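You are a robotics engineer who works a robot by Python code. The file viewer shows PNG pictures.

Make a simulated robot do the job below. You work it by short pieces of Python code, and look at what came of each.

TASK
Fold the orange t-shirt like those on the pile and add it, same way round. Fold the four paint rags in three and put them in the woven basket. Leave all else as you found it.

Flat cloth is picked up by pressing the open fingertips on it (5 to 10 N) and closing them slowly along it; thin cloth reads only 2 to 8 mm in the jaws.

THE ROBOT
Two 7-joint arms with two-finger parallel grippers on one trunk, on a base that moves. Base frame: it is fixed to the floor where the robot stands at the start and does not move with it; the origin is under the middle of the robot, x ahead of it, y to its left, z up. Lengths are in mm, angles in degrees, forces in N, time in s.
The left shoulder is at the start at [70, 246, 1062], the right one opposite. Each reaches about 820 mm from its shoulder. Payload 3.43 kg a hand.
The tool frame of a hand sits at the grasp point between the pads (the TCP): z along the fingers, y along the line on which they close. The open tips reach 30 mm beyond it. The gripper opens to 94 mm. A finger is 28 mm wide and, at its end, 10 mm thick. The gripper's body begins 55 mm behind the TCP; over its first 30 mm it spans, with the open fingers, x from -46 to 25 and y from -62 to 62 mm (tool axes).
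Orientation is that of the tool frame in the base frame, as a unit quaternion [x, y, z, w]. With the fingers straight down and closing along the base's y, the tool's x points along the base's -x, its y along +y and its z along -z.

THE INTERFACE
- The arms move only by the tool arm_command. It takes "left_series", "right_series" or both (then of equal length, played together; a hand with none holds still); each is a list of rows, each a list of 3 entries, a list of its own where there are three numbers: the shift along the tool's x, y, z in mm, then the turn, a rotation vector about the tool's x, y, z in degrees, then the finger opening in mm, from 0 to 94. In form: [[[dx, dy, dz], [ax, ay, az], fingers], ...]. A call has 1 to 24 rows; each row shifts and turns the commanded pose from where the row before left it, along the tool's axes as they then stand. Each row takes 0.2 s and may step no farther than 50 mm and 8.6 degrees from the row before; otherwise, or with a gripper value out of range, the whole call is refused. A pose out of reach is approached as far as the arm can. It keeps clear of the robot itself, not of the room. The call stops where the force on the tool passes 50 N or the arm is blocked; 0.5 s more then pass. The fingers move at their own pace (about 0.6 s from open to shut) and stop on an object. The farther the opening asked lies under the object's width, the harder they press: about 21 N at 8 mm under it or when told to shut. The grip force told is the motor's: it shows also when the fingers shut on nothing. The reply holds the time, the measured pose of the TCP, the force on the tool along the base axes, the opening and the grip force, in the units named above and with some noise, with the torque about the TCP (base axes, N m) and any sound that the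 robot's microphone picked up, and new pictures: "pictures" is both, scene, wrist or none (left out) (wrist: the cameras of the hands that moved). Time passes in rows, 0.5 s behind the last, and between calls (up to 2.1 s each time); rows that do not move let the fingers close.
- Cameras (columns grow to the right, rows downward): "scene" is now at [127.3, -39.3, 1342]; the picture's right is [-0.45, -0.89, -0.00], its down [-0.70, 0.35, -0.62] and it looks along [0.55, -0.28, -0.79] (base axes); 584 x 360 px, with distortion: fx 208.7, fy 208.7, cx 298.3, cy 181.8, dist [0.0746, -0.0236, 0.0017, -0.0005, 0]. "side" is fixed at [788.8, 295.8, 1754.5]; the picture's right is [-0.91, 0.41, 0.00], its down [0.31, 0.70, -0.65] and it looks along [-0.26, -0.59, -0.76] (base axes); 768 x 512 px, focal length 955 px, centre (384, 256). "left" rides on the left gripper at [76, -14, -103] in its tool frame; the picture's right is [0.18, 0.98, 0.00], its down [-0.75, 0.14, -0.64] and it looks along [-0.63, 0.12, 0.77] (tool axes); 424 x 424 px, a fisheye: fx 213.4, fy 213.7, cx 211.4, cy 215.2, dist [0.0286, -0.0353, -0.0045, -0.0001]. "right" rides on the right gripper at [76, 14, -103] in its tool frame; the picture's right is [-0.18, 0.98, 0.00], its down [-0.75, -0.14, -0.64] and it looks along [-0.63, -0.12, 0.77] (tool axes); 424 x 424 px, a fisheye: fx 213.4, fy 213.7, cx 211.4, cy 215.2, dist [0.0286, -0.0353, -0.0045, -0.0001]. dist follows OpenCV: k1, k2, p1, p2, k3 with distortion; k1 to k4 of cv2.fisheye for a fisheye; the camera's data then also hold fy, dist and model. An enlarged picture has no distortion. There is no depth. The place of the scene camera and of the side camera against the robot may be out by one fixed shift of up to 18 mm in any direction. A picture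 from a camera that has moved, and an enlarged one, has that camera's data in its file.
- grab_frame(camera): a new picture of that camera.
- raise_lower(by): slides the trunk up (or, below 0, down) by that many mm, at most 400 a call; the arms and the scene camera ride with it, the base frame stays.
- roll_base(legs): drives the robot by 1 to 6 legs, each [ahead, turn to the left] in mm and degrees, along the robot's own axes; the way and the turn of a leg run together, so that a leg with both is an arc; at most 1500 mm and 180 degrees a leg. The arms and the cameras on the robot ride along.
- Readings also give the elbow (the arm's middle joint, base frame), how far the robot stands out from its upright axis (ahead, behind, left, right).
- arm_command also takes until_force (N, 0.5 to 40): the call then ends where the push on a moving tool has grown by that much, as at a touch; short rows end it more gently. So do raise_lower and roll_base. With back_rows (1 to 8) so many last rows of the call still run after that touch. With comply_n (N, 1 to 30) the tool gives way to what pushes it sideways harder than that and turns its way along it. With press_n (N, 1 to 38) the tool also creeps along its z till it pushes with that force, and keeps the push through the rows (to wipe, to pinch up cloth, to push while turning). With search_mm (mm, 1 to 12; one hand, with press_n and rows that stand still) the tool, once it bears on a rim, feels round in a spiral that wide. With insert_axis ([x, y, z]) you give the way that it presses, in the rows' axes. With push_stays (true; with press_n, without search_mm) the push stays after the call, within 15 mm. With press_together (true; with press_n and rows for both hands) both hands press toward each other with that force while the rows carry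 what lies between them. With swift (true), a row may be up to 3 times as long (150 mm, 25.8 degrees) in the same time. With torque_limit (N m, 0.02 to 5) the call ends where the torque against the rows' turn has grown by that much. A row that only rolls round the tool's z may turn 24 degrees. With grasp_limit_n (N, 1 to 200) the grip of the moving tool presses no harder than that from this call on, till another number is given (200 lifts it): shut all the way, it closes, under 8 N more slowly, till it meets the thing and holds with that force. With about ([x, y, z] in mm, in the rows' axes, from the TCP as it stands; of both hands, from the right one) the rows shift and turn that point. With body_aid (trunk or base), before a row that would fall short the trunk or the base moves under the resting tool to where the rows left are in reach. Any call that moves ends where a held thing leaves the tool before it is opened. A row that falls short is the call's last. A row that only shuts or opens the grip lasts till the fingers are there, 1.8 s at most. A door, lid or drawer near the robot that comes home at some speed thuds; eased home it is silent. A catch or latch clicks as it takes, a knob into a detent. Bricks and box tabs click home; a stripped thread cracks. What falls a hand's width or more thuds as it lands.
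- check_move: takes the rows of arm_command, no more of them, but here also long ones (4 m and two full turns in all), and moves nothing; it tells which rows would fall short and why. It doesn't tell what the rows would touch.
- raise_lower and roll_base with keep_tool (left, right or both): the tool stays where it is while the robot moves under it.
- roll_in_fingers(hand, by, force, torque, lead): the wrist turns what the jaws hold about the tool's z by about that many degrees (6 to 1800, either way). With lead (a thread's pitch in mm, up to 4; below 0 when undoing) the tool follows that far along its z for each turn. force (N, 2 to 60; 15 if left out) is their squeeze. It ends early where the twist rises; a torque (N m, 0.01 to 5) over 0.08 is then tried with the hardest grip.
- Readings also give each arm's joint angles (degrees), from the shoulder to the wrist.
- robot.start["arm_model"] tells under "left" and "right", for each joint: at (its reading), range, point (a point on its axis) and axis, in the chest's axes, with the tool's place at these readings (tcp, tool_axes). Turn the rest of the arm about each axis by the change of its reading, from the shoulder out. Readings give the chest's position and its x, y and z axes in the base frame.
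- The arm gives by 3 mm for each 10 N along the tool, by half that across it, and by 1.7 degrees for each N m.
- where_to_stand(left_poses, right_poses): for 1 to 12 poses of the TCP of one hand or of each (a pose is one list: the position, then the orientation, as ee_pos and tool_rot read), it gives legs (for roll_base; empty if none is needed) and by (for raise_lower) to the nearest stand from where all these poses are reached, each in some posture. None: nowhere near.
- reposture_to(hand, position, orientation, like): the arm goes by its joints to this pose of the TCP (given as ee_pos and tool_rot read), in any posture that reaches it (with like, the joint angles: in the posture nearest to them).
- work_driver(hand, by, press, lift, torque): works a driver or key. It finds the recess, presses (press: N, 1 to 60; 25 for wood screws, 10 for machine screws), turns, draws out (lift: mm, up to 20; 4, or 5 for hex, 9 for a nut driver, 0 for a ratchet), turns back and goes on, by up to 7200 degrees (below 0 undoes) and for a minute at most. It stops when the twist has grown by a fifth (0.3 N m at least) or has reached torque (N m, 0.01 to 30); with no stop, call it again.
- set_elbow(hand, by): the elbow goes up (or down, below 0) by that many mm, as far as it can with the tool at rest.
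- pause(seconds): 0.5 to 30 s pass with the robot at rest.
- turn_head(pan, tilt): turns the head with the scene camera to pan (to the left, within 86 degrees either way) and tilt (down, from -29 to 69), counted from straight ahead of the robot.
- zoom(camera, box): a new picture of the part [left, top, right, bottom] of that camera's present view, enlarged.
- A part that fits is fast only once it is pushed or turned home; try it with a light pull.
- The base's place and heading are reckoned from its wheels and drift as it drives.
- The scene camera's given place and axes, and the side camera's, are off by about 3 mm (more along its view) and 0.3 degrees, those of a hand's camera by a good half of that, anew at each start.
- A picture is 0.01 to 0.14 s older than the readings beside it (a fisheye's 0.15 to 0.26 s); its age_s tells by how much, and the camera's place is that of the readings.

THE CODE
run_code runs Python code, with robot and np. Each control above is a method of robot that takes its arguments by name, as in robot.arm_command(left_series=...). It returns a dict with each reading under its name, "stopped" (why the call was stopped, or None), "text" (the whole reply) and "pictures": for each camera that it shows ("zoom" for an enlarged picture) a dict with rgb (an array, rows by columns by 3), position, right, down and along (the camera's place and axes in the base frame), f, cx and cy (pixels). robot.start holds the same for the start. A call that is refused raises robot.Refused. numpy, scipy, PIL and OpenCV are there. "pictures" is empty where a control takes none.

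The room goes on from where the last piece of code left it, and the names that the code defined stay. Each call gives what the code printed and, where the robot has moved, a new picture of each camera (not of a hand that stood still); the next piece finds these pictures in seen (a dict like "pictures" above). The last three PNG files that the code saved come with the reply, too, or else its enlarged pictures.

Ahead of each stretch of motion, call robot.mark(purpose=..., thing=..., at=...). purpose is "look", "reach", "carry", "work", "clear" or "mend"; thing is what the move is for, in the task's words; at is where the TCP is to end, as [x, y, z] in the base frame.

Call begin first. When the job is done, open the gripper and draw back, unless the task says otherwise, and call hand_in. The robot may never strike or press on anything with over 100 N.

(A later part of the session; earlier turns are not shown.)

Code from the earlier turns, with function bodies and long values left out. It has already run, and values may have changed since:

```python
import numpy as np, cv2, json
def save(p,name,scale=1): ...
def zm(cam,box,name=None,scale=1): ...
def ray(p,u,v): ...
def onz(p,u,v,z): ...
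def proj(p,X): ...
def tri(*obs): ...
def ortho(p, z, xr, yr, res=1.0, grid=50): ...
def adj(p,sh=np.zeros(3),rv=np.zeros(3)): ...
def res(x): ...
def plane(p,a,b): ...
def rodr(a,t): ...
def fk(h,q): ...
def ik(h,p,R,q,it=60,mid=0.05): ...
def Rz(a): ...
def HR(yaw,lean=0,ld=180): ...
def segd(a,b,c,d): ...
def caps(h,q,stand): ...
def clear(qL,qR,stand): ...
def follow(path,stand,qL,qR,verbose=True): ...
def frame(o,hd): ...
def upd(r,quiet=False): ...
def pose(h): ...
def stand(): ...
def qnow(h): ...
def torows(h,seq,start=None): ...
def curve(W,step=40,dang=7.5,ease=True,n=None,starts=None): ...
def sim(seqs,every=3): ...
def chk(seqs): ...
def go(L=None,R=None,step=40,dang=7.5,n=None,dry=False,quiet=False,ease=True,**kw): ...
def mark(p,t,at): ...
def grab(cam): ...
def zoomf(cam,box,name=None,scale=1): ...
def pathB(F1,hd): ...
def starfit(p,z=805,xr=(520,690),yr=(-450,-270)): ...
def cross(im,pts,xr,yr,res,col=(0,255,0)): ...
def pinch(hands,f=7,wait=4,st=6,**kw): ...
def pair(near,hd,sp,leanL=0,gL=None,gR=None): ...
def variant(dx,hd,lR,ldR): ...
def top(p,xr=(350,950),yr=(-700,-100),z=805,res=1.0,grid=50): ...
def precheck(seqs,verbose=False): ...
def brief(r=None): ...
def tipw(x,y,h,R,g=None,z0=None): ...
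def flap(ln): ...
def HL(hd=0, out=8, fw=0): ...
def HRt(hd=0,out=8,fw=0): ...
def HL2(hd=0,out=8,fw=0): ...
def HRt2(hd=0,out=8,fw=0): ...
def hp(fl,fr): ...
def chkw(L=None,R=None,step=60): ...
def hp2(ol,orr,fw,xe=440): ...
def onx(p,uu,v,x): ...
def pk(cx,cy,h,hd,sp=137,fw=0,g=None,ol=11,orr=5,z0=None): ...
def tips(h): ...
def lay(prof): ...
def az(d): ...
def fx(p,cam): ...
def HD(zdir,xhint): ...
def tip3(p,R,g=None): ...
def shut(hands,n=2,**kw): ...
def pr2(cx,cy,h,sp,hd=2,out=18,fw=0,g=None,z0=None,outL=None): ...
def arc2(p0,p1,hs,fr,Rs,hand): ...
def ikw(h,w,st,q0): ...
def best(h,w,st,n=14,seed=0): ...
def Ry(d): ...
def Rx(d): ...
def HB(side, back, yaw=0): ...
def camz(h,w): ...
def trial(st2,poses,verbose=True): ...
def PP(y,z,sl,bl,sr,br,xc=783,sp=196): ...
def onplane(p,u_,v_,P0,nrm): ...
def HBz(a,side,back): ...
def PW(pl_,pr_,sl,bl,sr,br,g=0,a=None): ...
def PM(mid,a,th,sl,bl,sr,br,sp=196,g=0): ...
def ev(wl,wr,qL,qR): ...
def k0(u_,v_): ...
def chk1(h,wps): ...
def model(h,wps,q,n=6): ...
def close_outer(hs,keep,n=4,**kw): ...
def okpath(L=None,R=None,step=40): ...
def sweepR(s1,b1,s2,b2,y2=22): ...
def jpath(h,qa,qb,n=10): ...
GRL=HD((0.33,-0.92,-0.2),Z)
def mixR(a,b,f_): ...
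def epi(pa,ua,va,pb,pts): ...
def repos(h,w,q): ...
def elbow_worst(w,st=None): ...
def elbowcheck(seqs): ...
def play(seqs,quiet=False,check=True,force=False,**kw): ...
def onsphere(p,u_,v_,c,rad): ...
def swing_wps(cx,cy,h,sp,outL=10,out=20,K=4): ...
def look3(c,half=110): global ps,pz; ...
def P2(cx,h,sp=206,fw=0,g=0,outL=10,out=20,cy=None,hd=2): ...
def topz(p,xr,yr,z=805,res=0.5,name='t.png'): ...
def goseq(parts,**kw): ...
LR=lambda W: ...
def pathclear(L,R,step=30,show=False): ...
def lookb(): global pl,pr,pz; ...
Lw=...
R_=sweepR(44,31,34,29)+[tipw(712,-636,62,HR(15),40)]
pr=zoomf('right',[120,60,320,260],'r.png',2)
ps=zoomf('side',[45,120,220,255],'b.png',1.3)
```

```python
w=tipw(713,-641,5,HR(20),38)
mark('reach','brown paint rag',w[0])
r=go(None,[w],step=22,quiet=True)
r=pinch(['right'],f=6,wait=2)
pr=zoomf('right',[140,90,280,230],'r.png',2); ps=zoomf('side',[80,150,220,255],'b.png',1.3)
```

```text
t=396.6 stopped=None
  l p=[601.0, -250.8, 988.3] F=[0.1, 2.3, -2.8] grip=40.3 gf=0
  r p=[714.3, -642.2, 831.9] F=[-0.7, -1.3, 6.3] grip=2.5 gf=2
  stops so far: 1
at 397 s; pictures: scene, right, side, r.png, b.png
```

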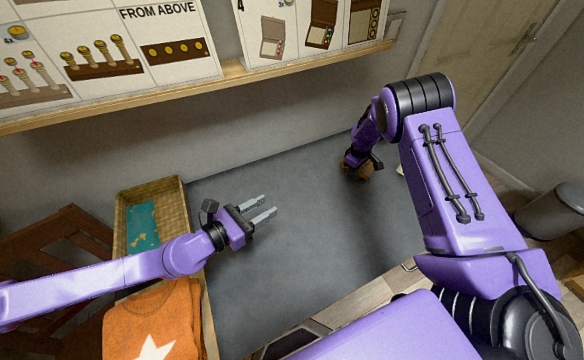

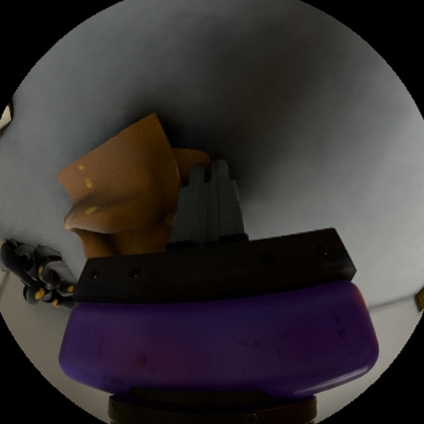

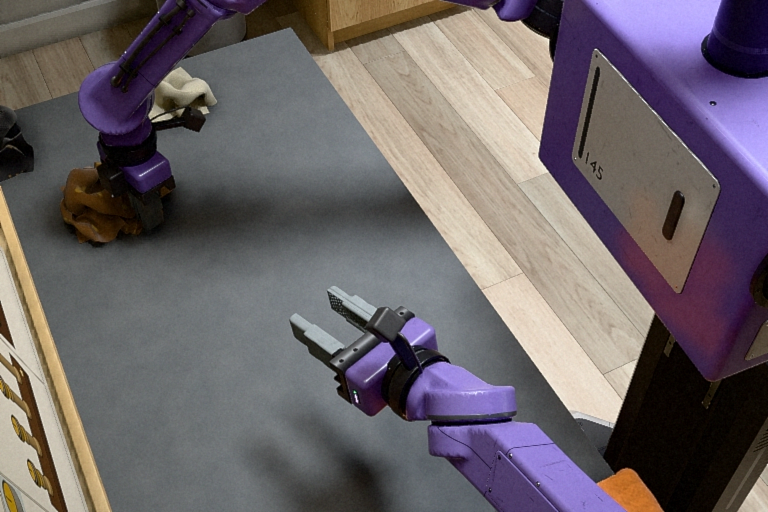

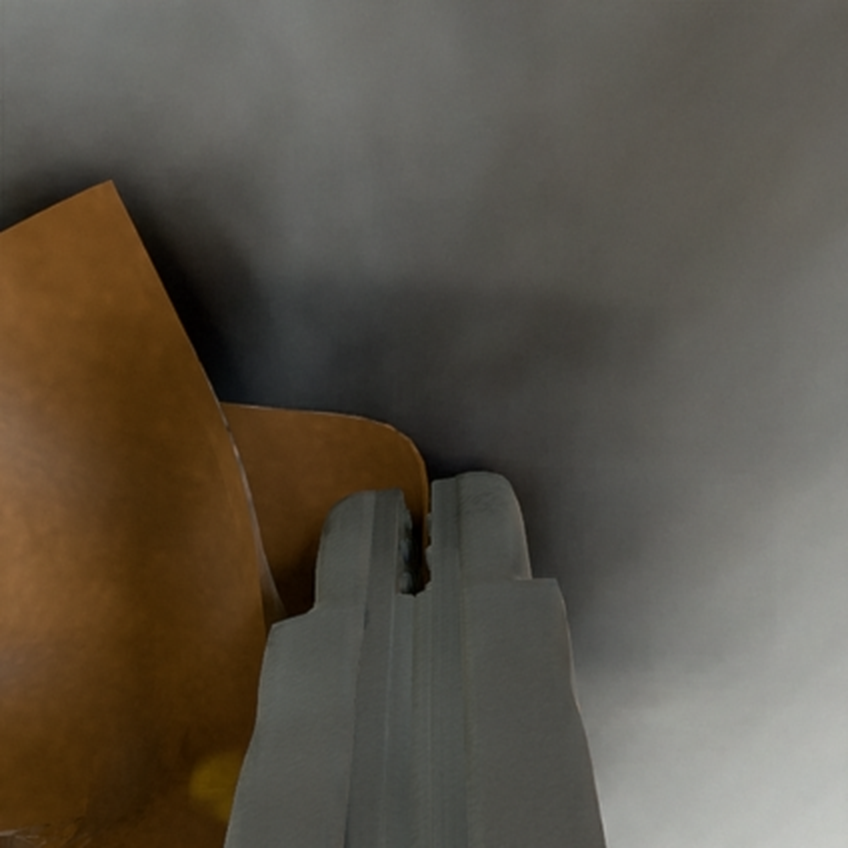

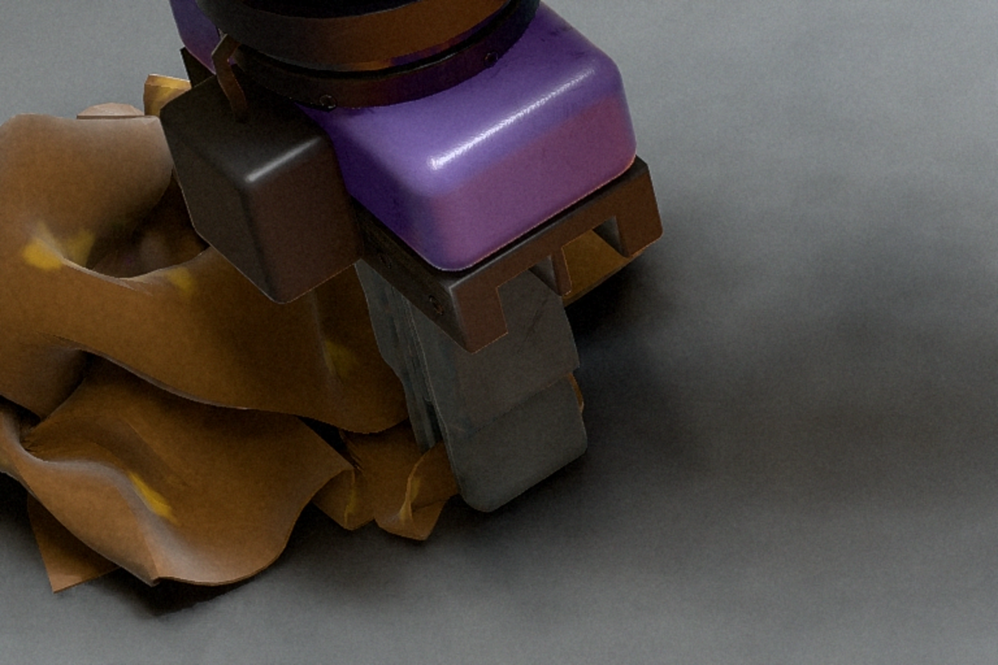

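```python
r=robot.grab_frame(camera='right'); print({k:v for k,v in r.items() if 'grip' in k}); print(r['text'][:400])
print('adjacent corner',onz(pr,110/2,180/2,815).round(),onz(pr,110/2,180/2,830).round())
pz=zoomf('scene',[320,130,400,200],'a.png',1.7); pl=zoomf('left',[160,70,280,170],'l.png',2)
```

```text
{}
taken
adjacent corner [ 668. -682.  815.] [ 664. -679.  830.]
at 397 s; pictures: a.png, l.png
```

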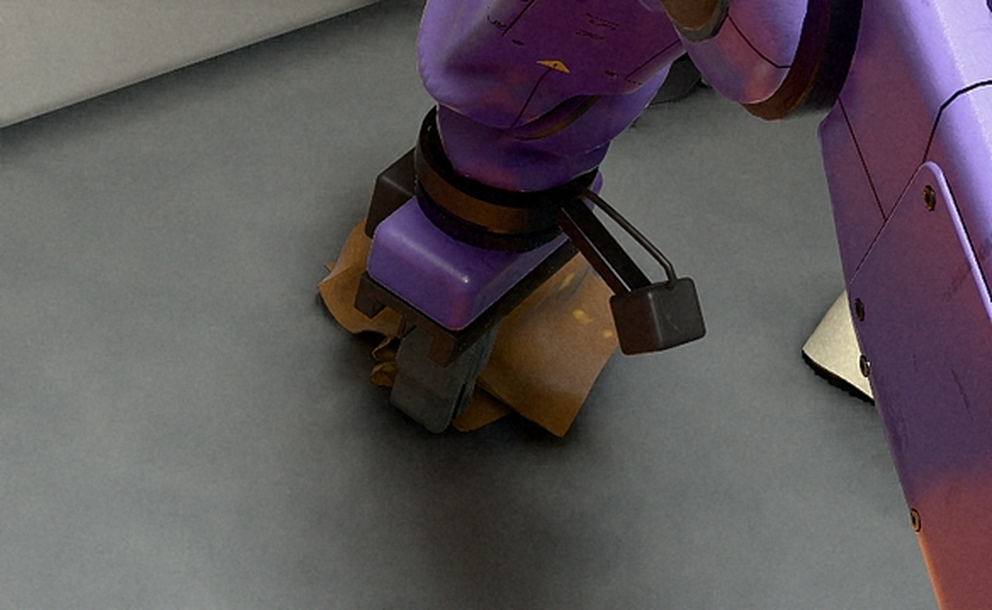

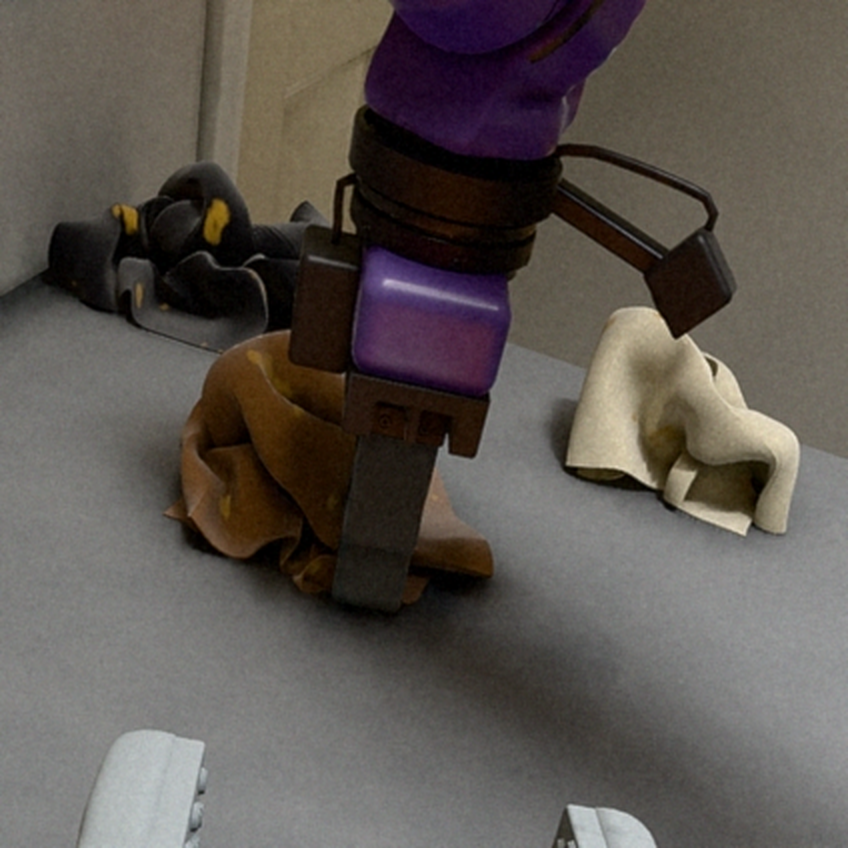

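```python
R_=[tip3((708,-632,890),HR(28),0),tip3((675,-560,1050),HR(58,12,90),0),tip3((624,-430,1178),HR(90,35,90),0)]
print(okpath(None,R_,40))
mark('carry','brown paint rag',R_[-1][0])
r=go(None,R_,step=40)
def lookh(zc=990):
    global pz,ps,pl
    uv=proj(grab('scene'),np.array([(630,-430,zc)],float))[0]; pz=zoomf('scene',[uv[0]-55,uv[1]-65,uv[0]+55,uv[1]+45],'a.png',2)
    ps=zoomf('side',[130,50,350,290],'b.png',1.5); pl=zoomf('left',[110,0,330,240],'l.png',2)
lookh()
```

```text
14
t=400.1 stopped=None
  l p=[601.9, -251.1, 987.7] F=[0.0, 2.1, -3.2] grip=40.3 gf=0
  r p=[626.5, -413.4, 1201.8] F=[0.8, -1.4, -0.2] grip=1.9 gf=21
  stops so far: 1
at 401 s; pictures: scene, right, side, a.png, b.png, l.png
```

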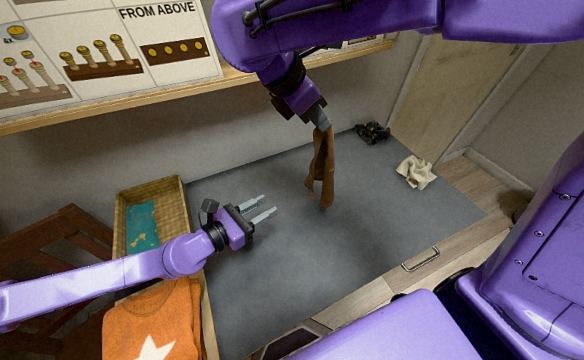

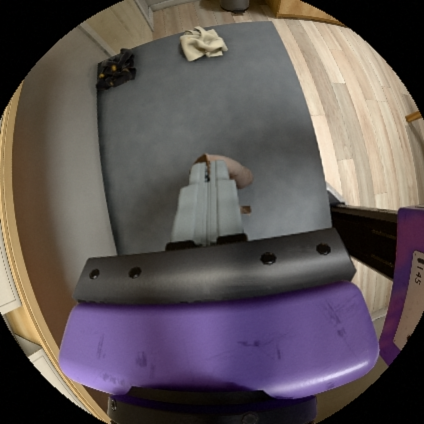

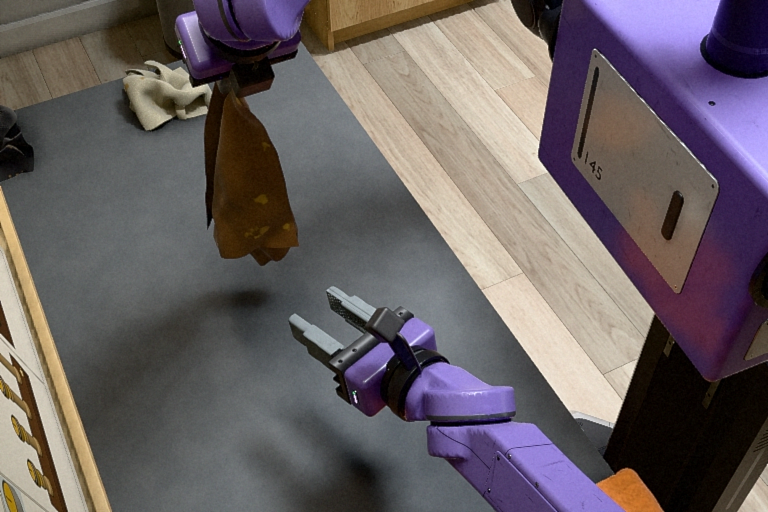

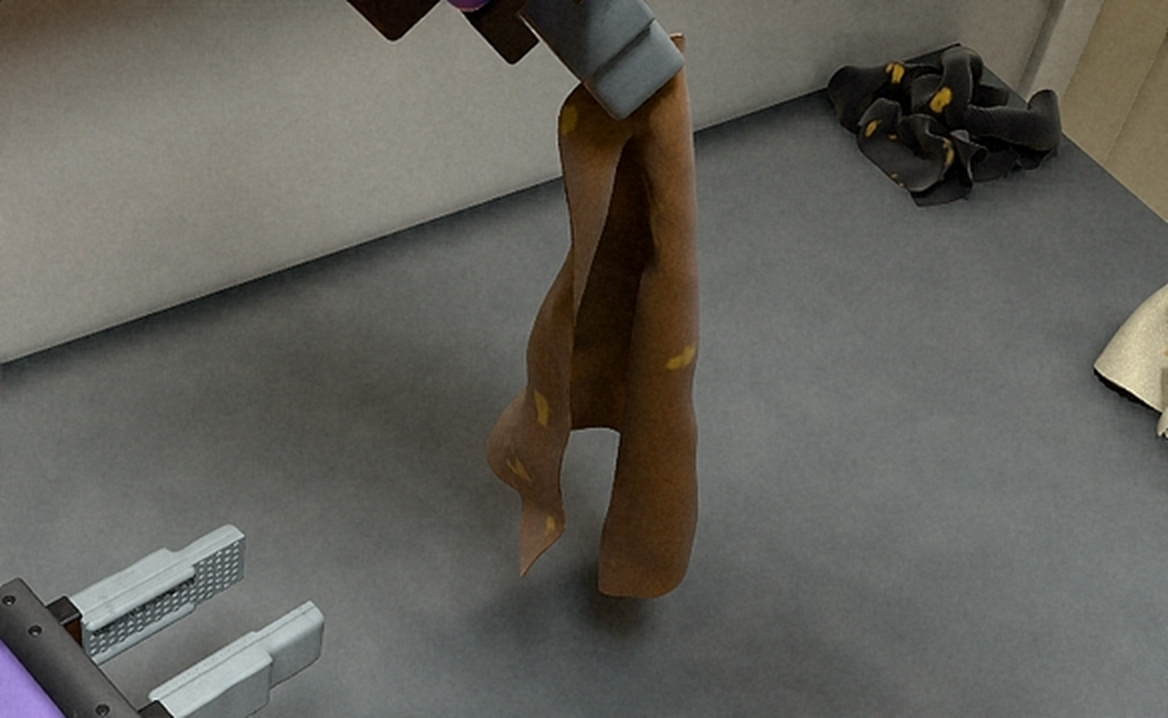

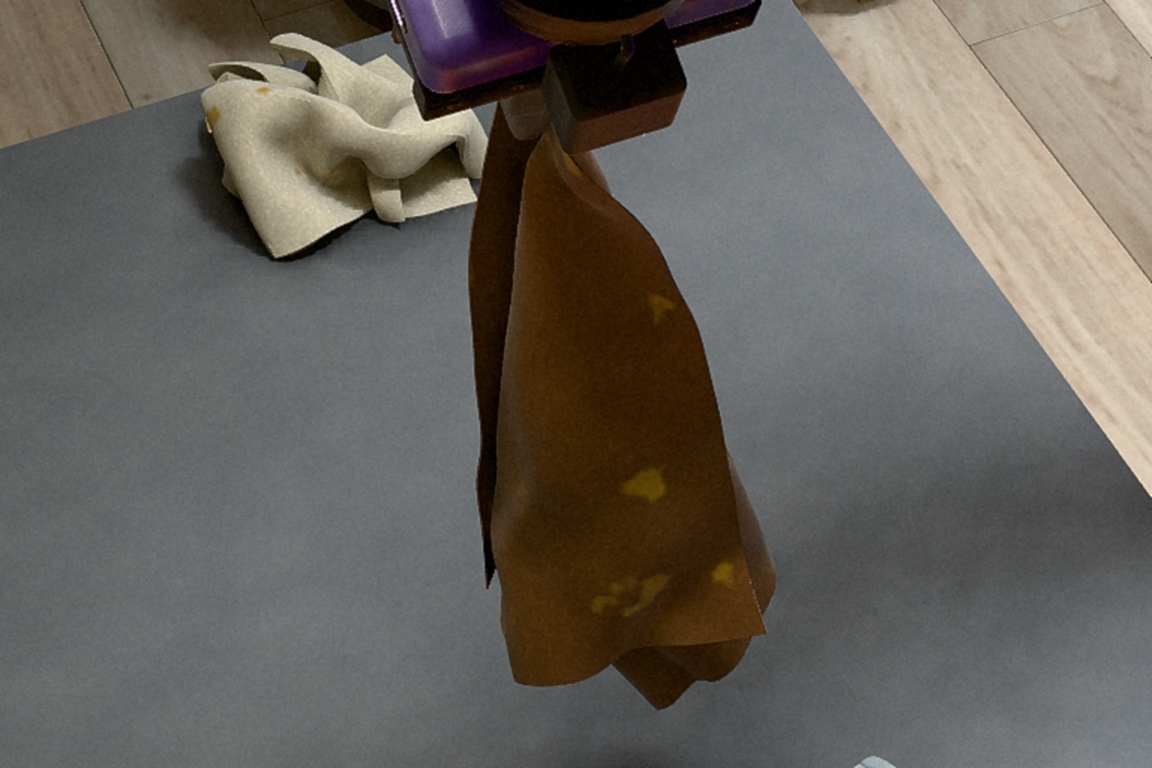

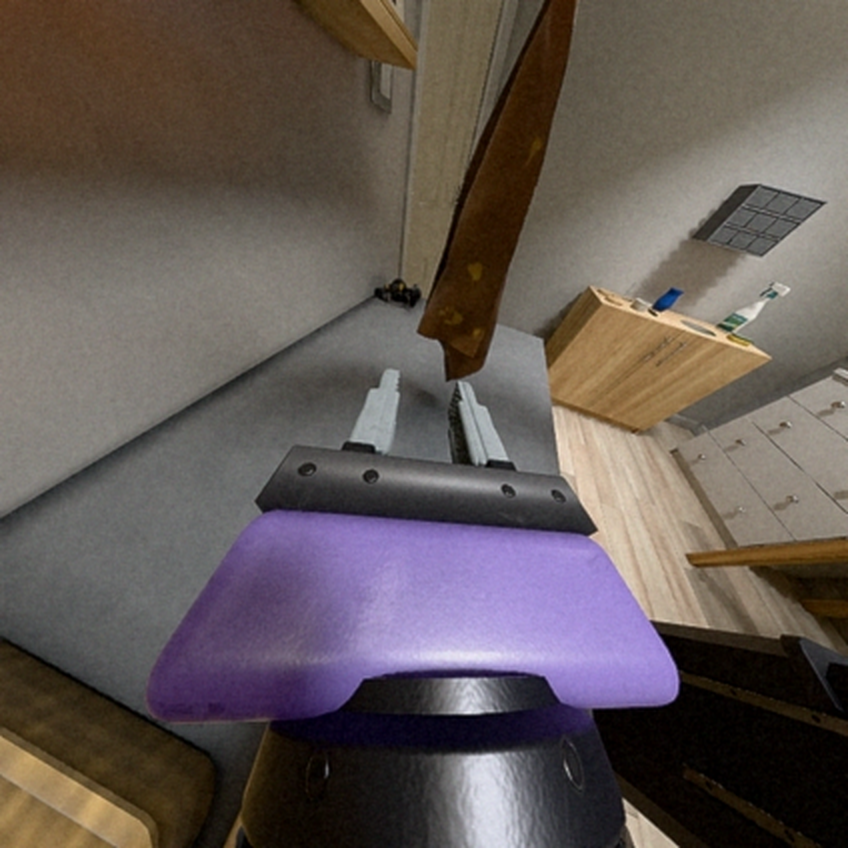

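```python
S=lambda u,v:(ps,u/1.5,v/1.5); C=lambda u,v:(pz,u/2,v/2); Lc=lambda u,v:(pl,u/2,v/2)
print('corner',tri(S(765,632),C(522,577)))
print('spot1',tri(S(722,572),C(550,523),Lc(477,335)))
print('spot2',tri(S(643,485),C(541,407),Lc(476,271)))
print('spot3',tri(S(630,593),C(517,467),Lc(450,316)))
print('top spot',tri(S(660,305),Lc(535,148)))
eB=[(522/2,577/2),(563/2,530/2),(561/2,480/2),(571/2,420/2),(575/2,320/2),(605/2,220/2),(632/2,130/2)]
for uv in [(752,590),(740,540),(728,470),(715,390),(690,315),(650,235)]: print(uv,epi(ps,uv[0]/1.5,uv[1]/1.5,pz,eB))
print('other corner',tri(S(487,590),C(600,430)),'lowest',tri(S(660,710),Lc(447,380)))
print(tips('right'))
```

```text
corner (array([ 585.9, -380.6,  966.5]), [2.7, 2.7])
spot1 (array([ 593.6, -397.2,  983.2]), [3.3, 1.9, 2.6])
spot2 (array([ 616.2, -400.4, 1034.7]), [2.0, 1.7, 0.9])
spot3 (array([ 626.3, -396.1,  989.6]), [3.0, 4.3, 1.5])
top spot (array([ 603.2, -406. , 1106.4]), [0.1, 0.1])
(752, 590) (array([ 587.2, -393. ,  978.8]), 0.1)
(740, 540) (array([ 588.4, -397.1, 1000.6]), 0.1)
(728, 470) (array([ 589.8, -397.1, 1035.3]), 0.1)
(715, 390) (array([ 590.7, -398.1, 1071.1]), 0.3)
(690, 315) (array([ 595.6, -399.3, 1104.7]), 0.3)
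(650, 235) (array([ 602.6, -409.6, 1132.3]), 0.1)
other corner (array([ 663. , -460.6,  939.3]), [4.2, 4.2]) lowest (array([ 612.1, -443.8,  872.2]), [1.8, 1.8])
[ 626.36370459 -430.63974782 1177.248574  ]
at 401 s; pictures: none, as the robot has not moved
```

```python
def azd(az,el=-6): return np.array([np.cos(np.radians(az))*np.cos(np.radians(el)),np.sin(np.radians(az))*np.cos(np.radians(el)),np.sin(np.radians(el))])
Zv=np.array([0,0,1.])
d=azd(-40); G=HD(d,Zv); T=np.array([605,-396,984.])
Lw=[tip3(T-d*58+[4,6,0],HD(azd(-46),Zv),44),tip3(T-d*28,G,44),tip3(T,G,44)]
print(okpath(Lw,None,25),elbowcheck(curve({'left':Lw},25,7.5,True)))
q=model('left',Lw,qnow('left')); print(clear(q,qnow('right'),stand()))
```

```text
0 ([215, 186, 206, 163, 95, 67, 59, 57], [237, 220, 191, 157, 121, 89, 78, 74])
   [ 544. -331.  993.] 14 [  19   20  107  126  158  -54 -110]
   [ 561. -359.  990.] 0 [  21   10  107  119  160  -61 -109]
   [ 582. -377.  987.] 0 [  24    7  107  113  161  -59 -109]
{'arms': 147, 'shelf': 147, 'wall': 257, 'table': 45, 'body': 39}
at 403 s; pictures: scene, side
```

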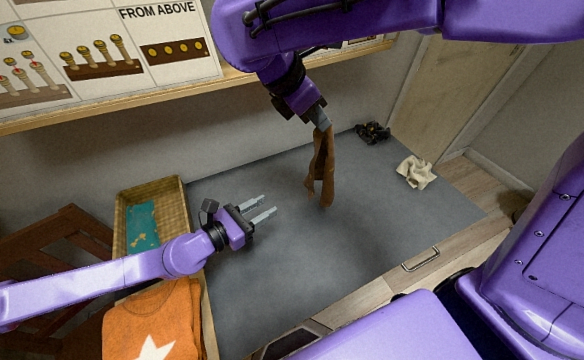

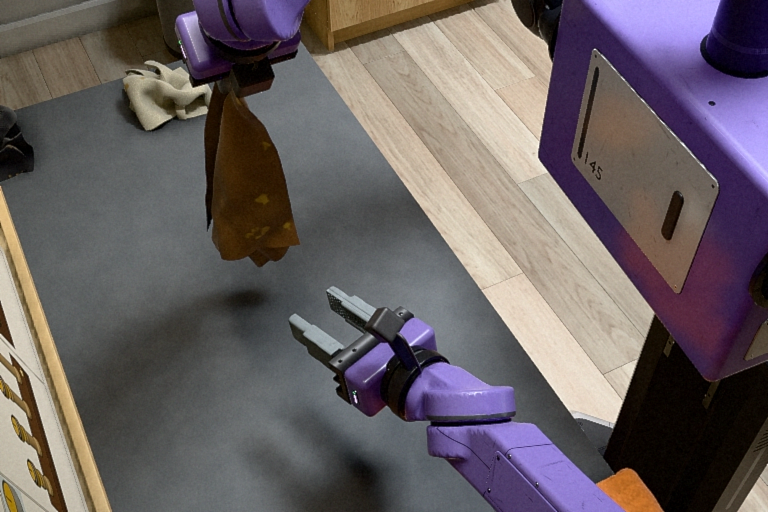

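```python
for rot,sh in [(-28,(20,-15)),(-35,(10,-15)),(-20,(25,-15))]:
    t0=tips('right'); t1=t0+[sh[0],sh[1],0]; Rr=Rz(rot)@pose('right')[1]
    T=t1+Rz(rot)@(np.array([605,-396,984.])-t0); az=rot-30; d=azd(az); G=HD(d,Zv)
    Lw=[tip3(T-d*62,G,44)]; R_=[tip3(t1,Rr,0)]
    print(rot,T.round(),okpath(Lw,R_,25),pathclear(Lw,R_,25),elbowcheck(curve({'left':Lw},25,7.5,True))[1], okpath(Lw+[tip3(T,G,44)],R_*2,25))
```

```text
-28 [ 644. -405.  984.] 6 {'arms': np.int64(181), 'shelf': np.int64(91), 'wall': np.int64(201), 'span': (np.int64(212), np.int64(244)), 'err': array([7, 0]), 'ok': 6} [234, 217, 193, 174, 164] 0
-35 [ 639. -405.  984.] 7 {'arms': np.int64(179), 'shelf': np.int64(89), 'wall': np.int64(199), 'span': (np.int64(212), np.int64(245)), 'err': array([0, 0]), 'ok': 7} [235, 220, 201, 185, 178] 9
-20 [ 643. -406.  984.] 0 {'arms': np.int64(189), 'shelf': np.int64(102), 'wall': np.int64(212), 'span': (np.int64(212), np.int64(242)), 'err': array([32,  0]), 'ok': 0} [233, 212, 181, 154, 141] 0
at 404 s; pictures: scene, side
```

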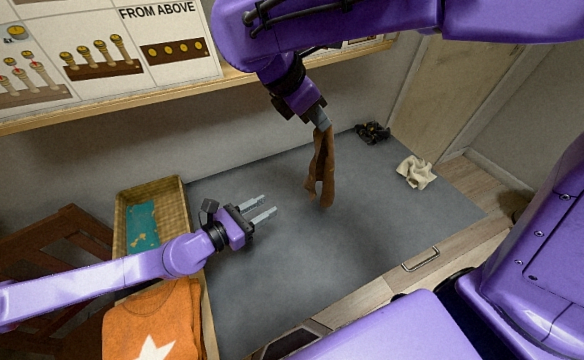

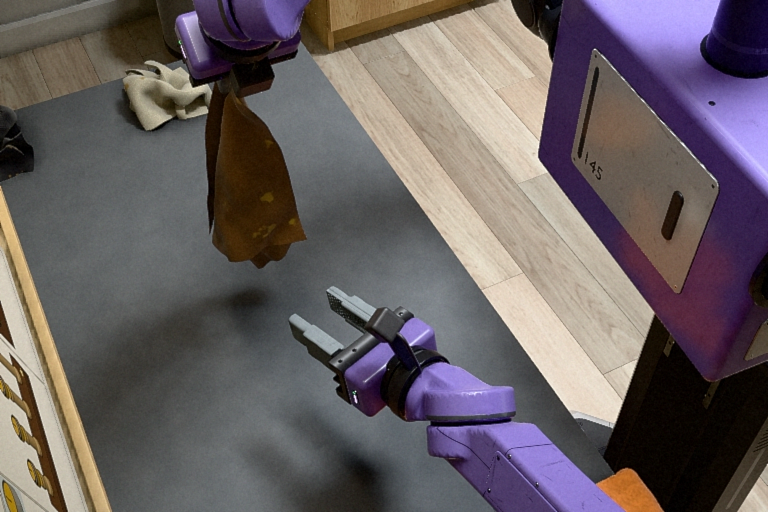

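```python
rot=-40; t0=tips('right'); t1=t0+[12,-18,0]; Rr=Rz(rot)@pose('right')[1]
T=t1+Rz(rot)@(np.array([600,-398,984.])-t0); d=azd(-66); G=HD(d,Zv)
Lw=[tip3(T-d*62,G,44)]; R_=[tip3(t1,Rr,0)]
print(T.round(),okpath(Lw,R_,25),okpath(Lw+[tip3(T,G,44)],R_*2,25))
mark('reach','brown paint rag',Lw[-1][0])
r=go(Lw,R_,step=25,dang=6)
lookh()
```

```text
[ 639. -407.  984.] 7 10
t=406.3 stopped=None
  l p=[602.0, -323.4, 994.0] F=[-0.3, 2.3, -3.2] grip=43.1 gf=0
  r p=[648.9, -434.9, 1201.6] F=[1.1, -0.3, 0.1] grip=1.9 gf=21
  stops so far: 1
at 407 s; pictures: scene, right, left, side, a.png, b.png, l.png
```

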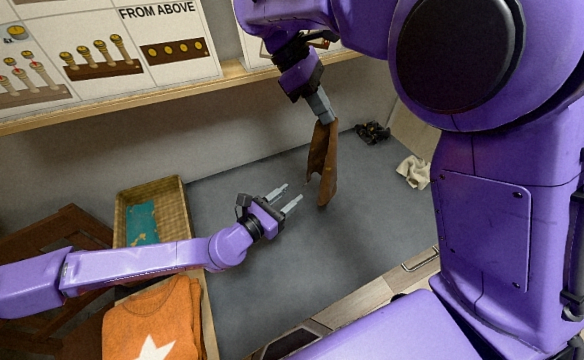

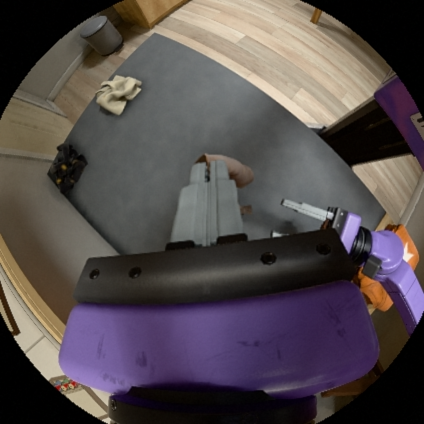

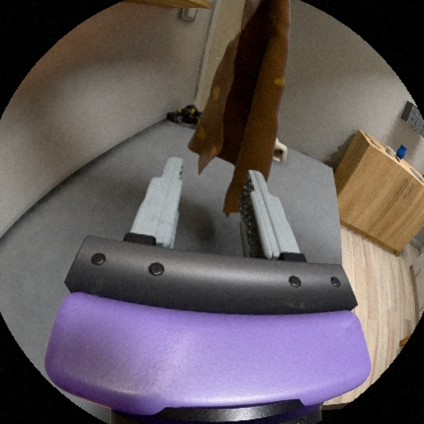

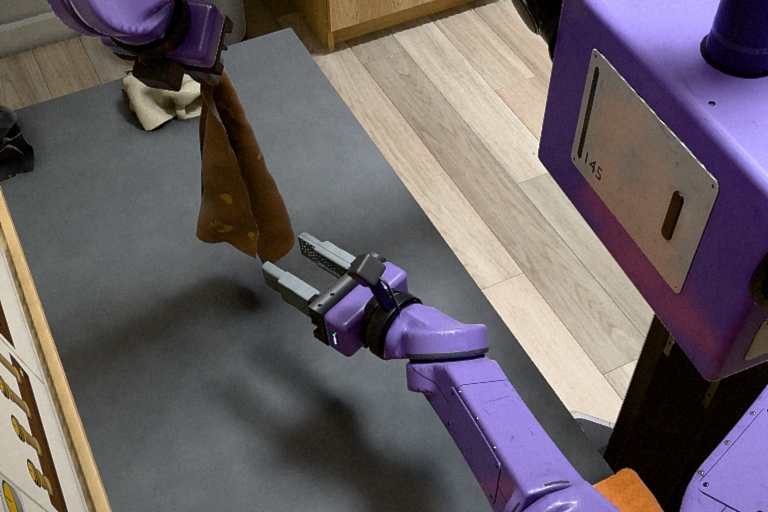

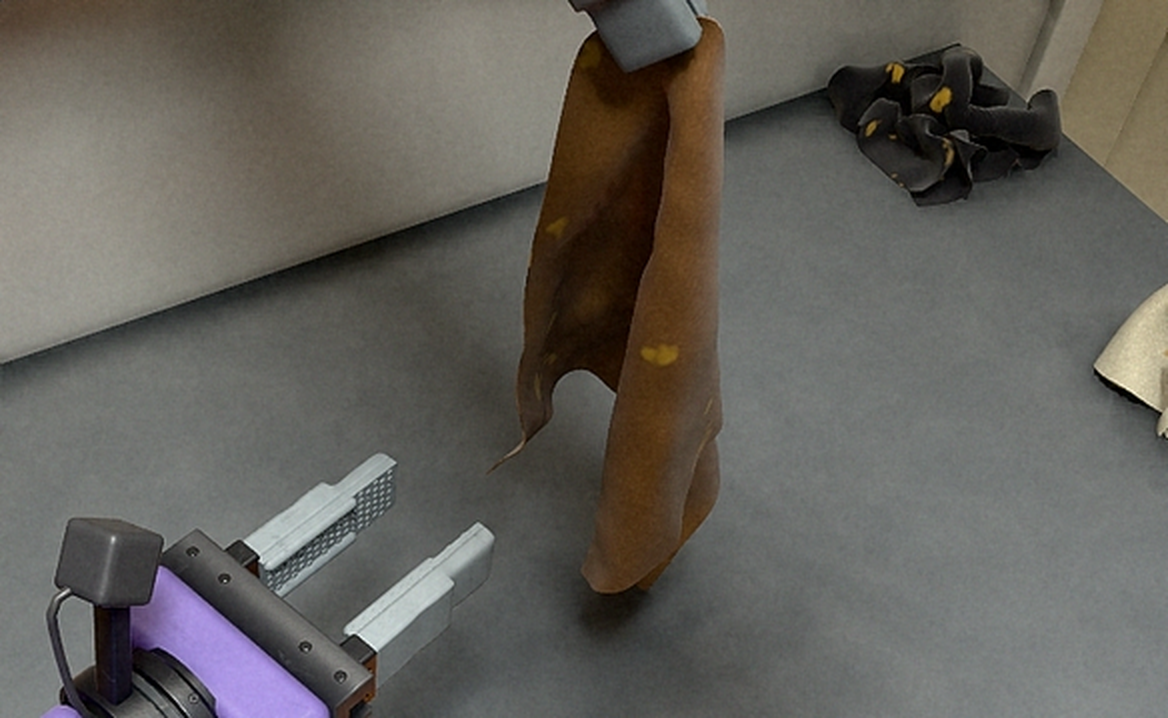

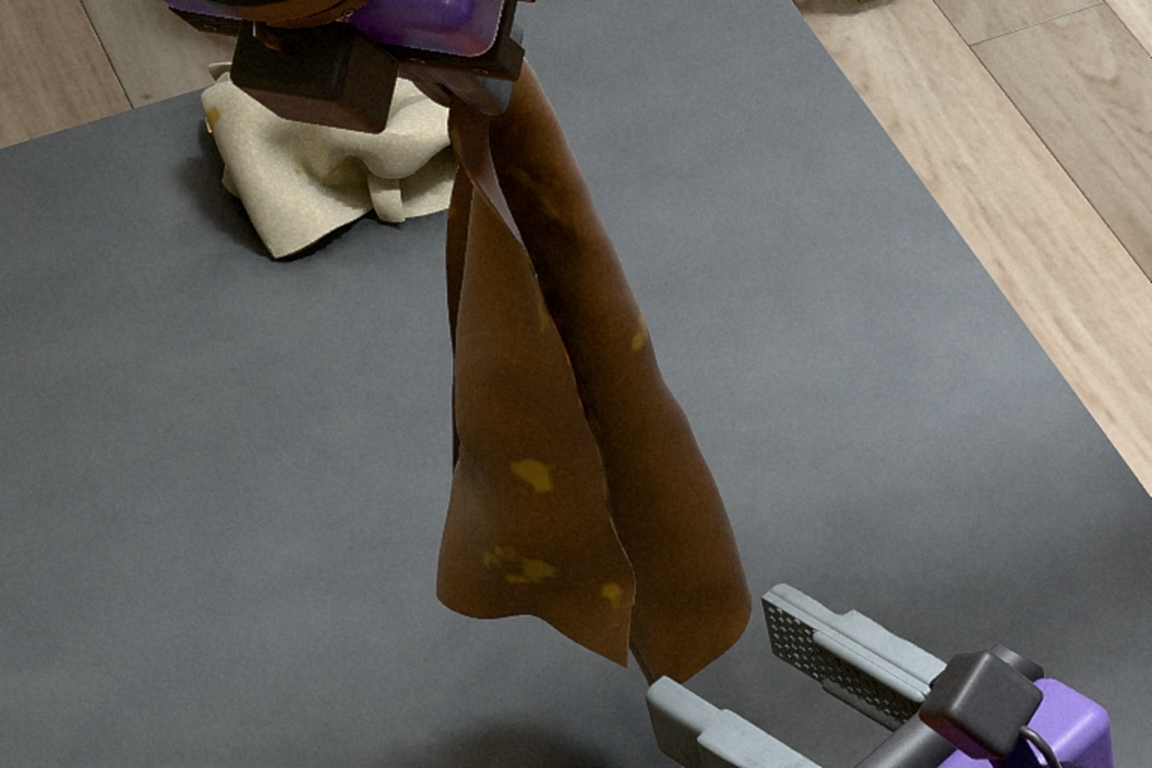

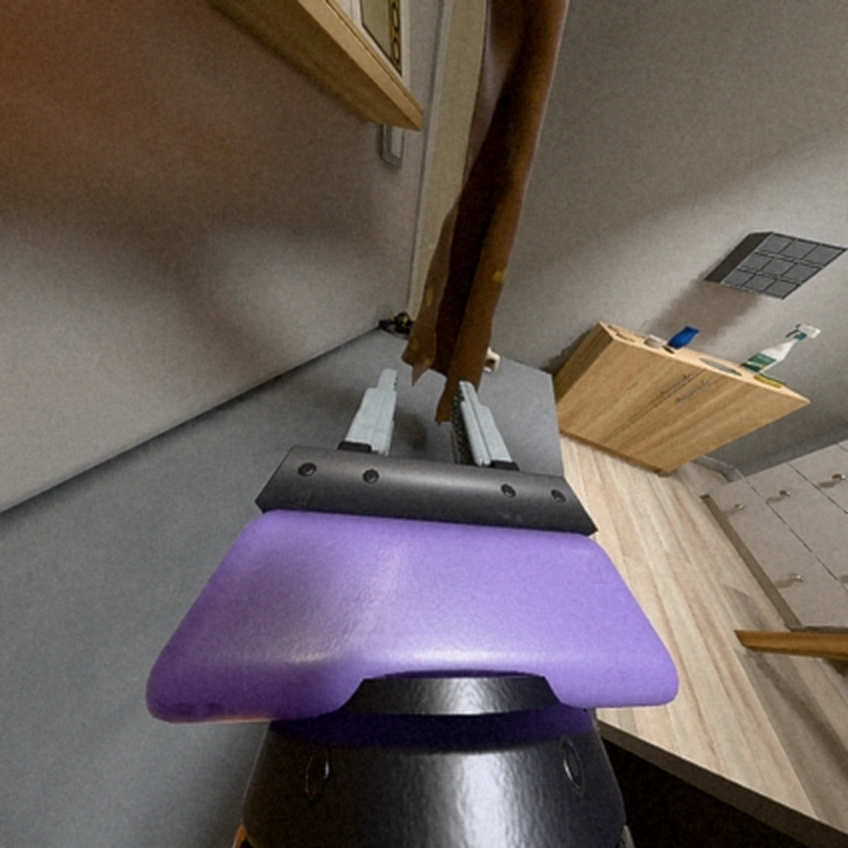

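```python
print('corner',tri(S(627,666),C(489,472),Lc(413,385)))
print('spot1',tri(S(611,592),C(530,425)))
eB=[(489/2,472/2),(523/2,441/2),(517/2,385/2),(525/2,280/2),(548/2,180/2),(583/2,45/2)]
for uv in [(630,620),(635,580),(612,510),(585,410)]: print(uv,epi(ps,uv[0]/1.5,uv[1]/1.5,pz,eB))
print('bottom',epi(ps,580/1.5,640/1.5,pz,[(489/2,472/2),(530/2,438/2),(552/2,410/2),(556/2,378/2)]),epi(ps,530/1.5,615/1.5,pz,[(489/2,472/2),(530/2,438/2),(552/2,410/2),(556/2,378/2)]))
print(tips('left'))
lookh()
```

```text
corner (array([ 636.9, -386.6,  966.9]), [1.9, 2.4, 2.9])
spot1 (array([ 635.3, -403.3,  993. ]), [3.4, 3.4])
(630, 620) (array([ 631.1, -391.1,  985.7]), 0.0)
(635, 580) (array([ 626.3, -395.7,  998.9]), 0.1)
(612, 510) (array([ 630.5, -395.3, 1035.4]), 0.0)
(585, 410) (array([ 633.5, -397.9, 1079.9]), 0.1)
bottom (array([ 646.1, -405.1,  967.5]), 0.1) (array([ 658. , -424.9,  965.5]), 0.0)
[ 614.23290954 -350.60815075  990.8262866 ]
at 407 s; pictures: a.png, b.png, l.png
```

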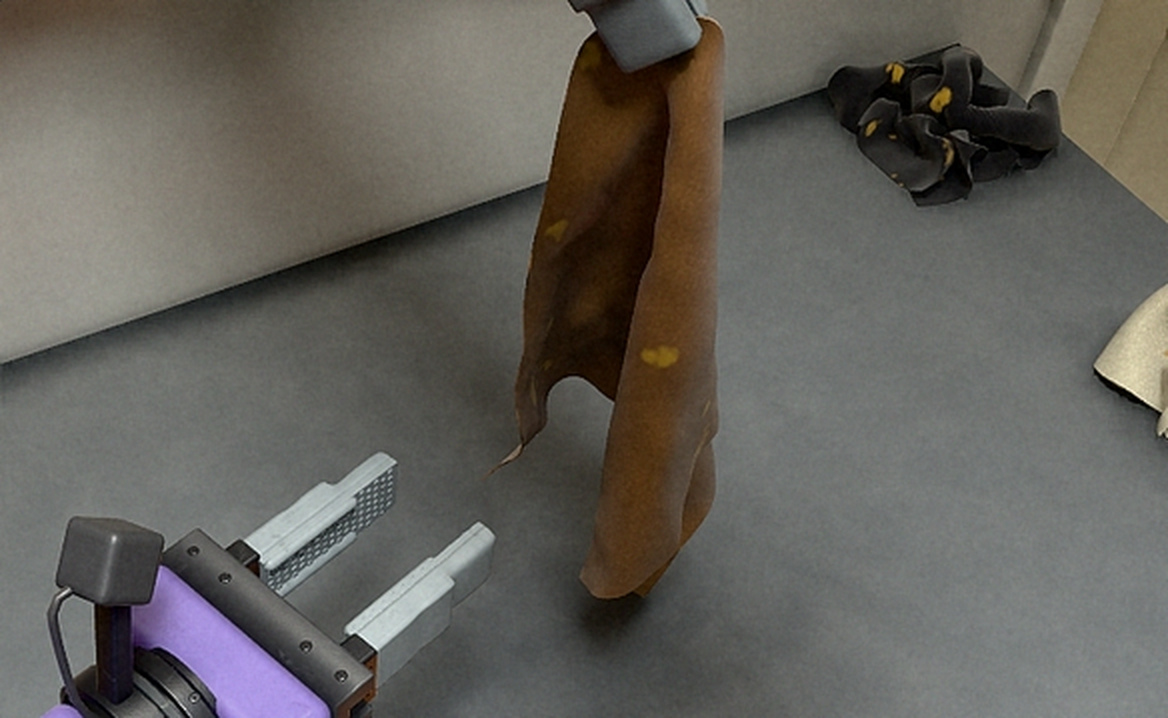

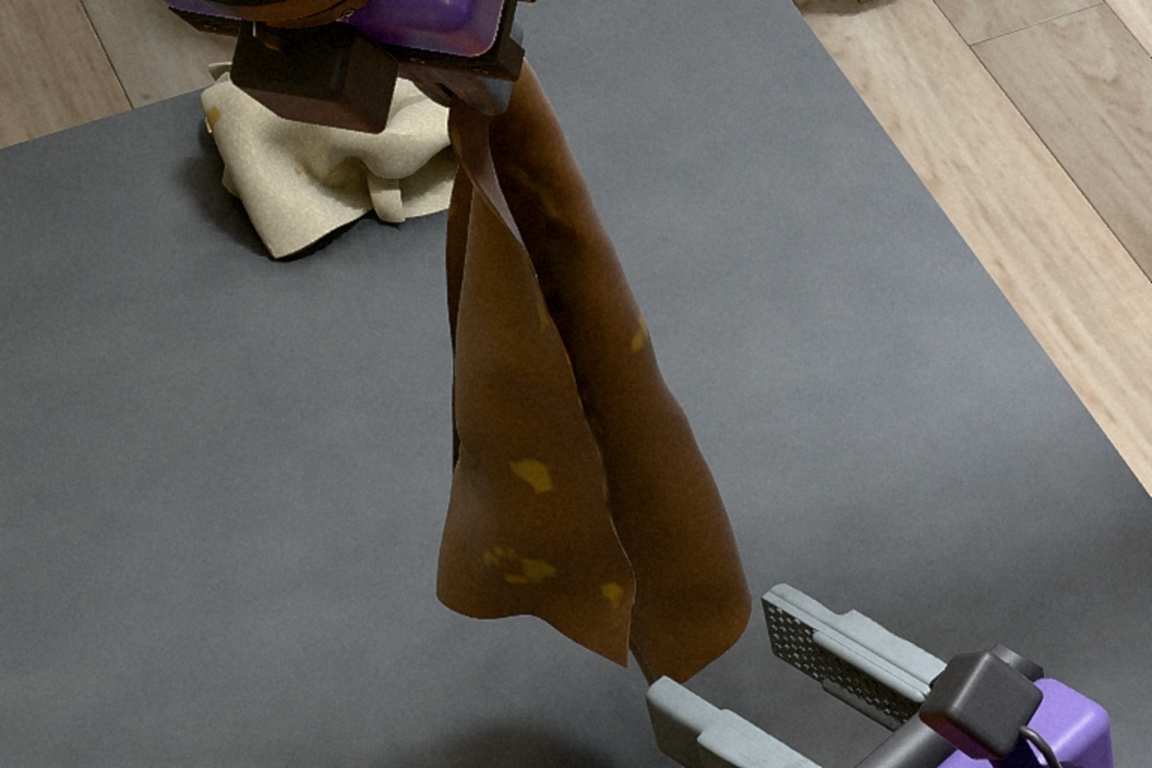

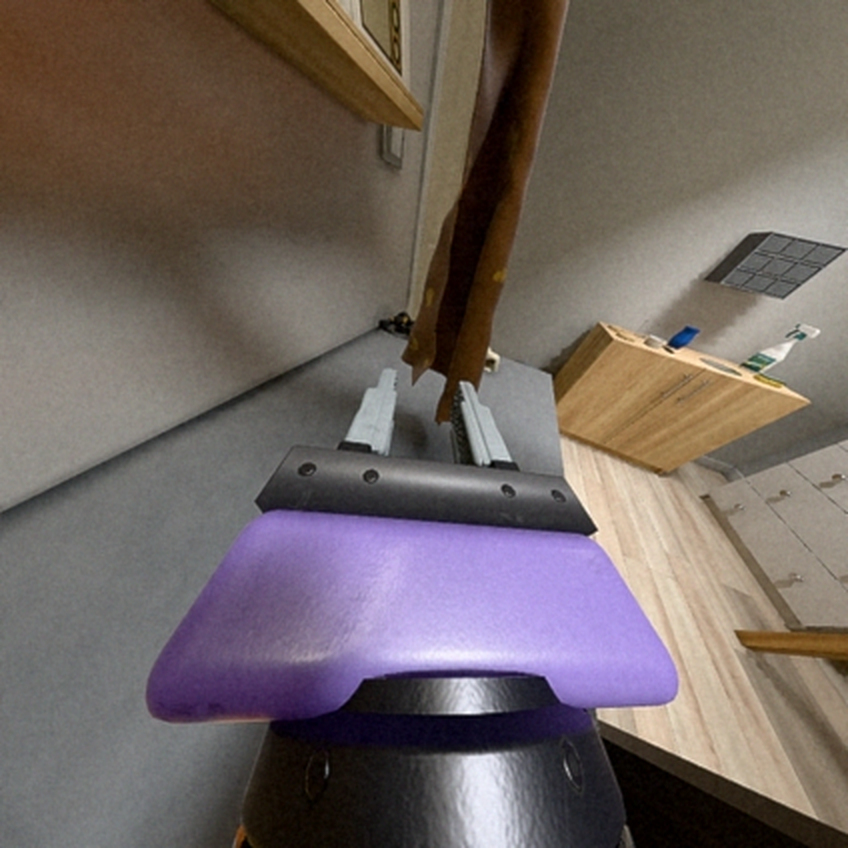

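```python
T=np.array([640,-408,983.]); Lw=[tip3(T,G,40)]
mark('reach','brown paint rag',Lw[-1][0])
r=go(Lw,None,step=20,quiet=True)
r=shut(['left'],1)
lookh()
print(tips('left'),tips('right'),np.linalg.norm(tips('left')-tips('right')))
```

```text
t=409.1 stopped=None
  l p=[628.0, -380.3, 986.0] F=[0.2, 2.6, -2.9] grip=1.9 gf=22
  r p=[649.1, -435.1, 1201.3] F=[1.4, -0.5, 0.2] grip=1.9 gf=21
  stops so far: 1
[ 640.24978874 -407.51947268  982.99284475] [ 637.96856599 -448.13460937 1176.67907119] 197.91196936620986
at 409 s; pictures: scene, left, side, a.png, b.png, l.png
```

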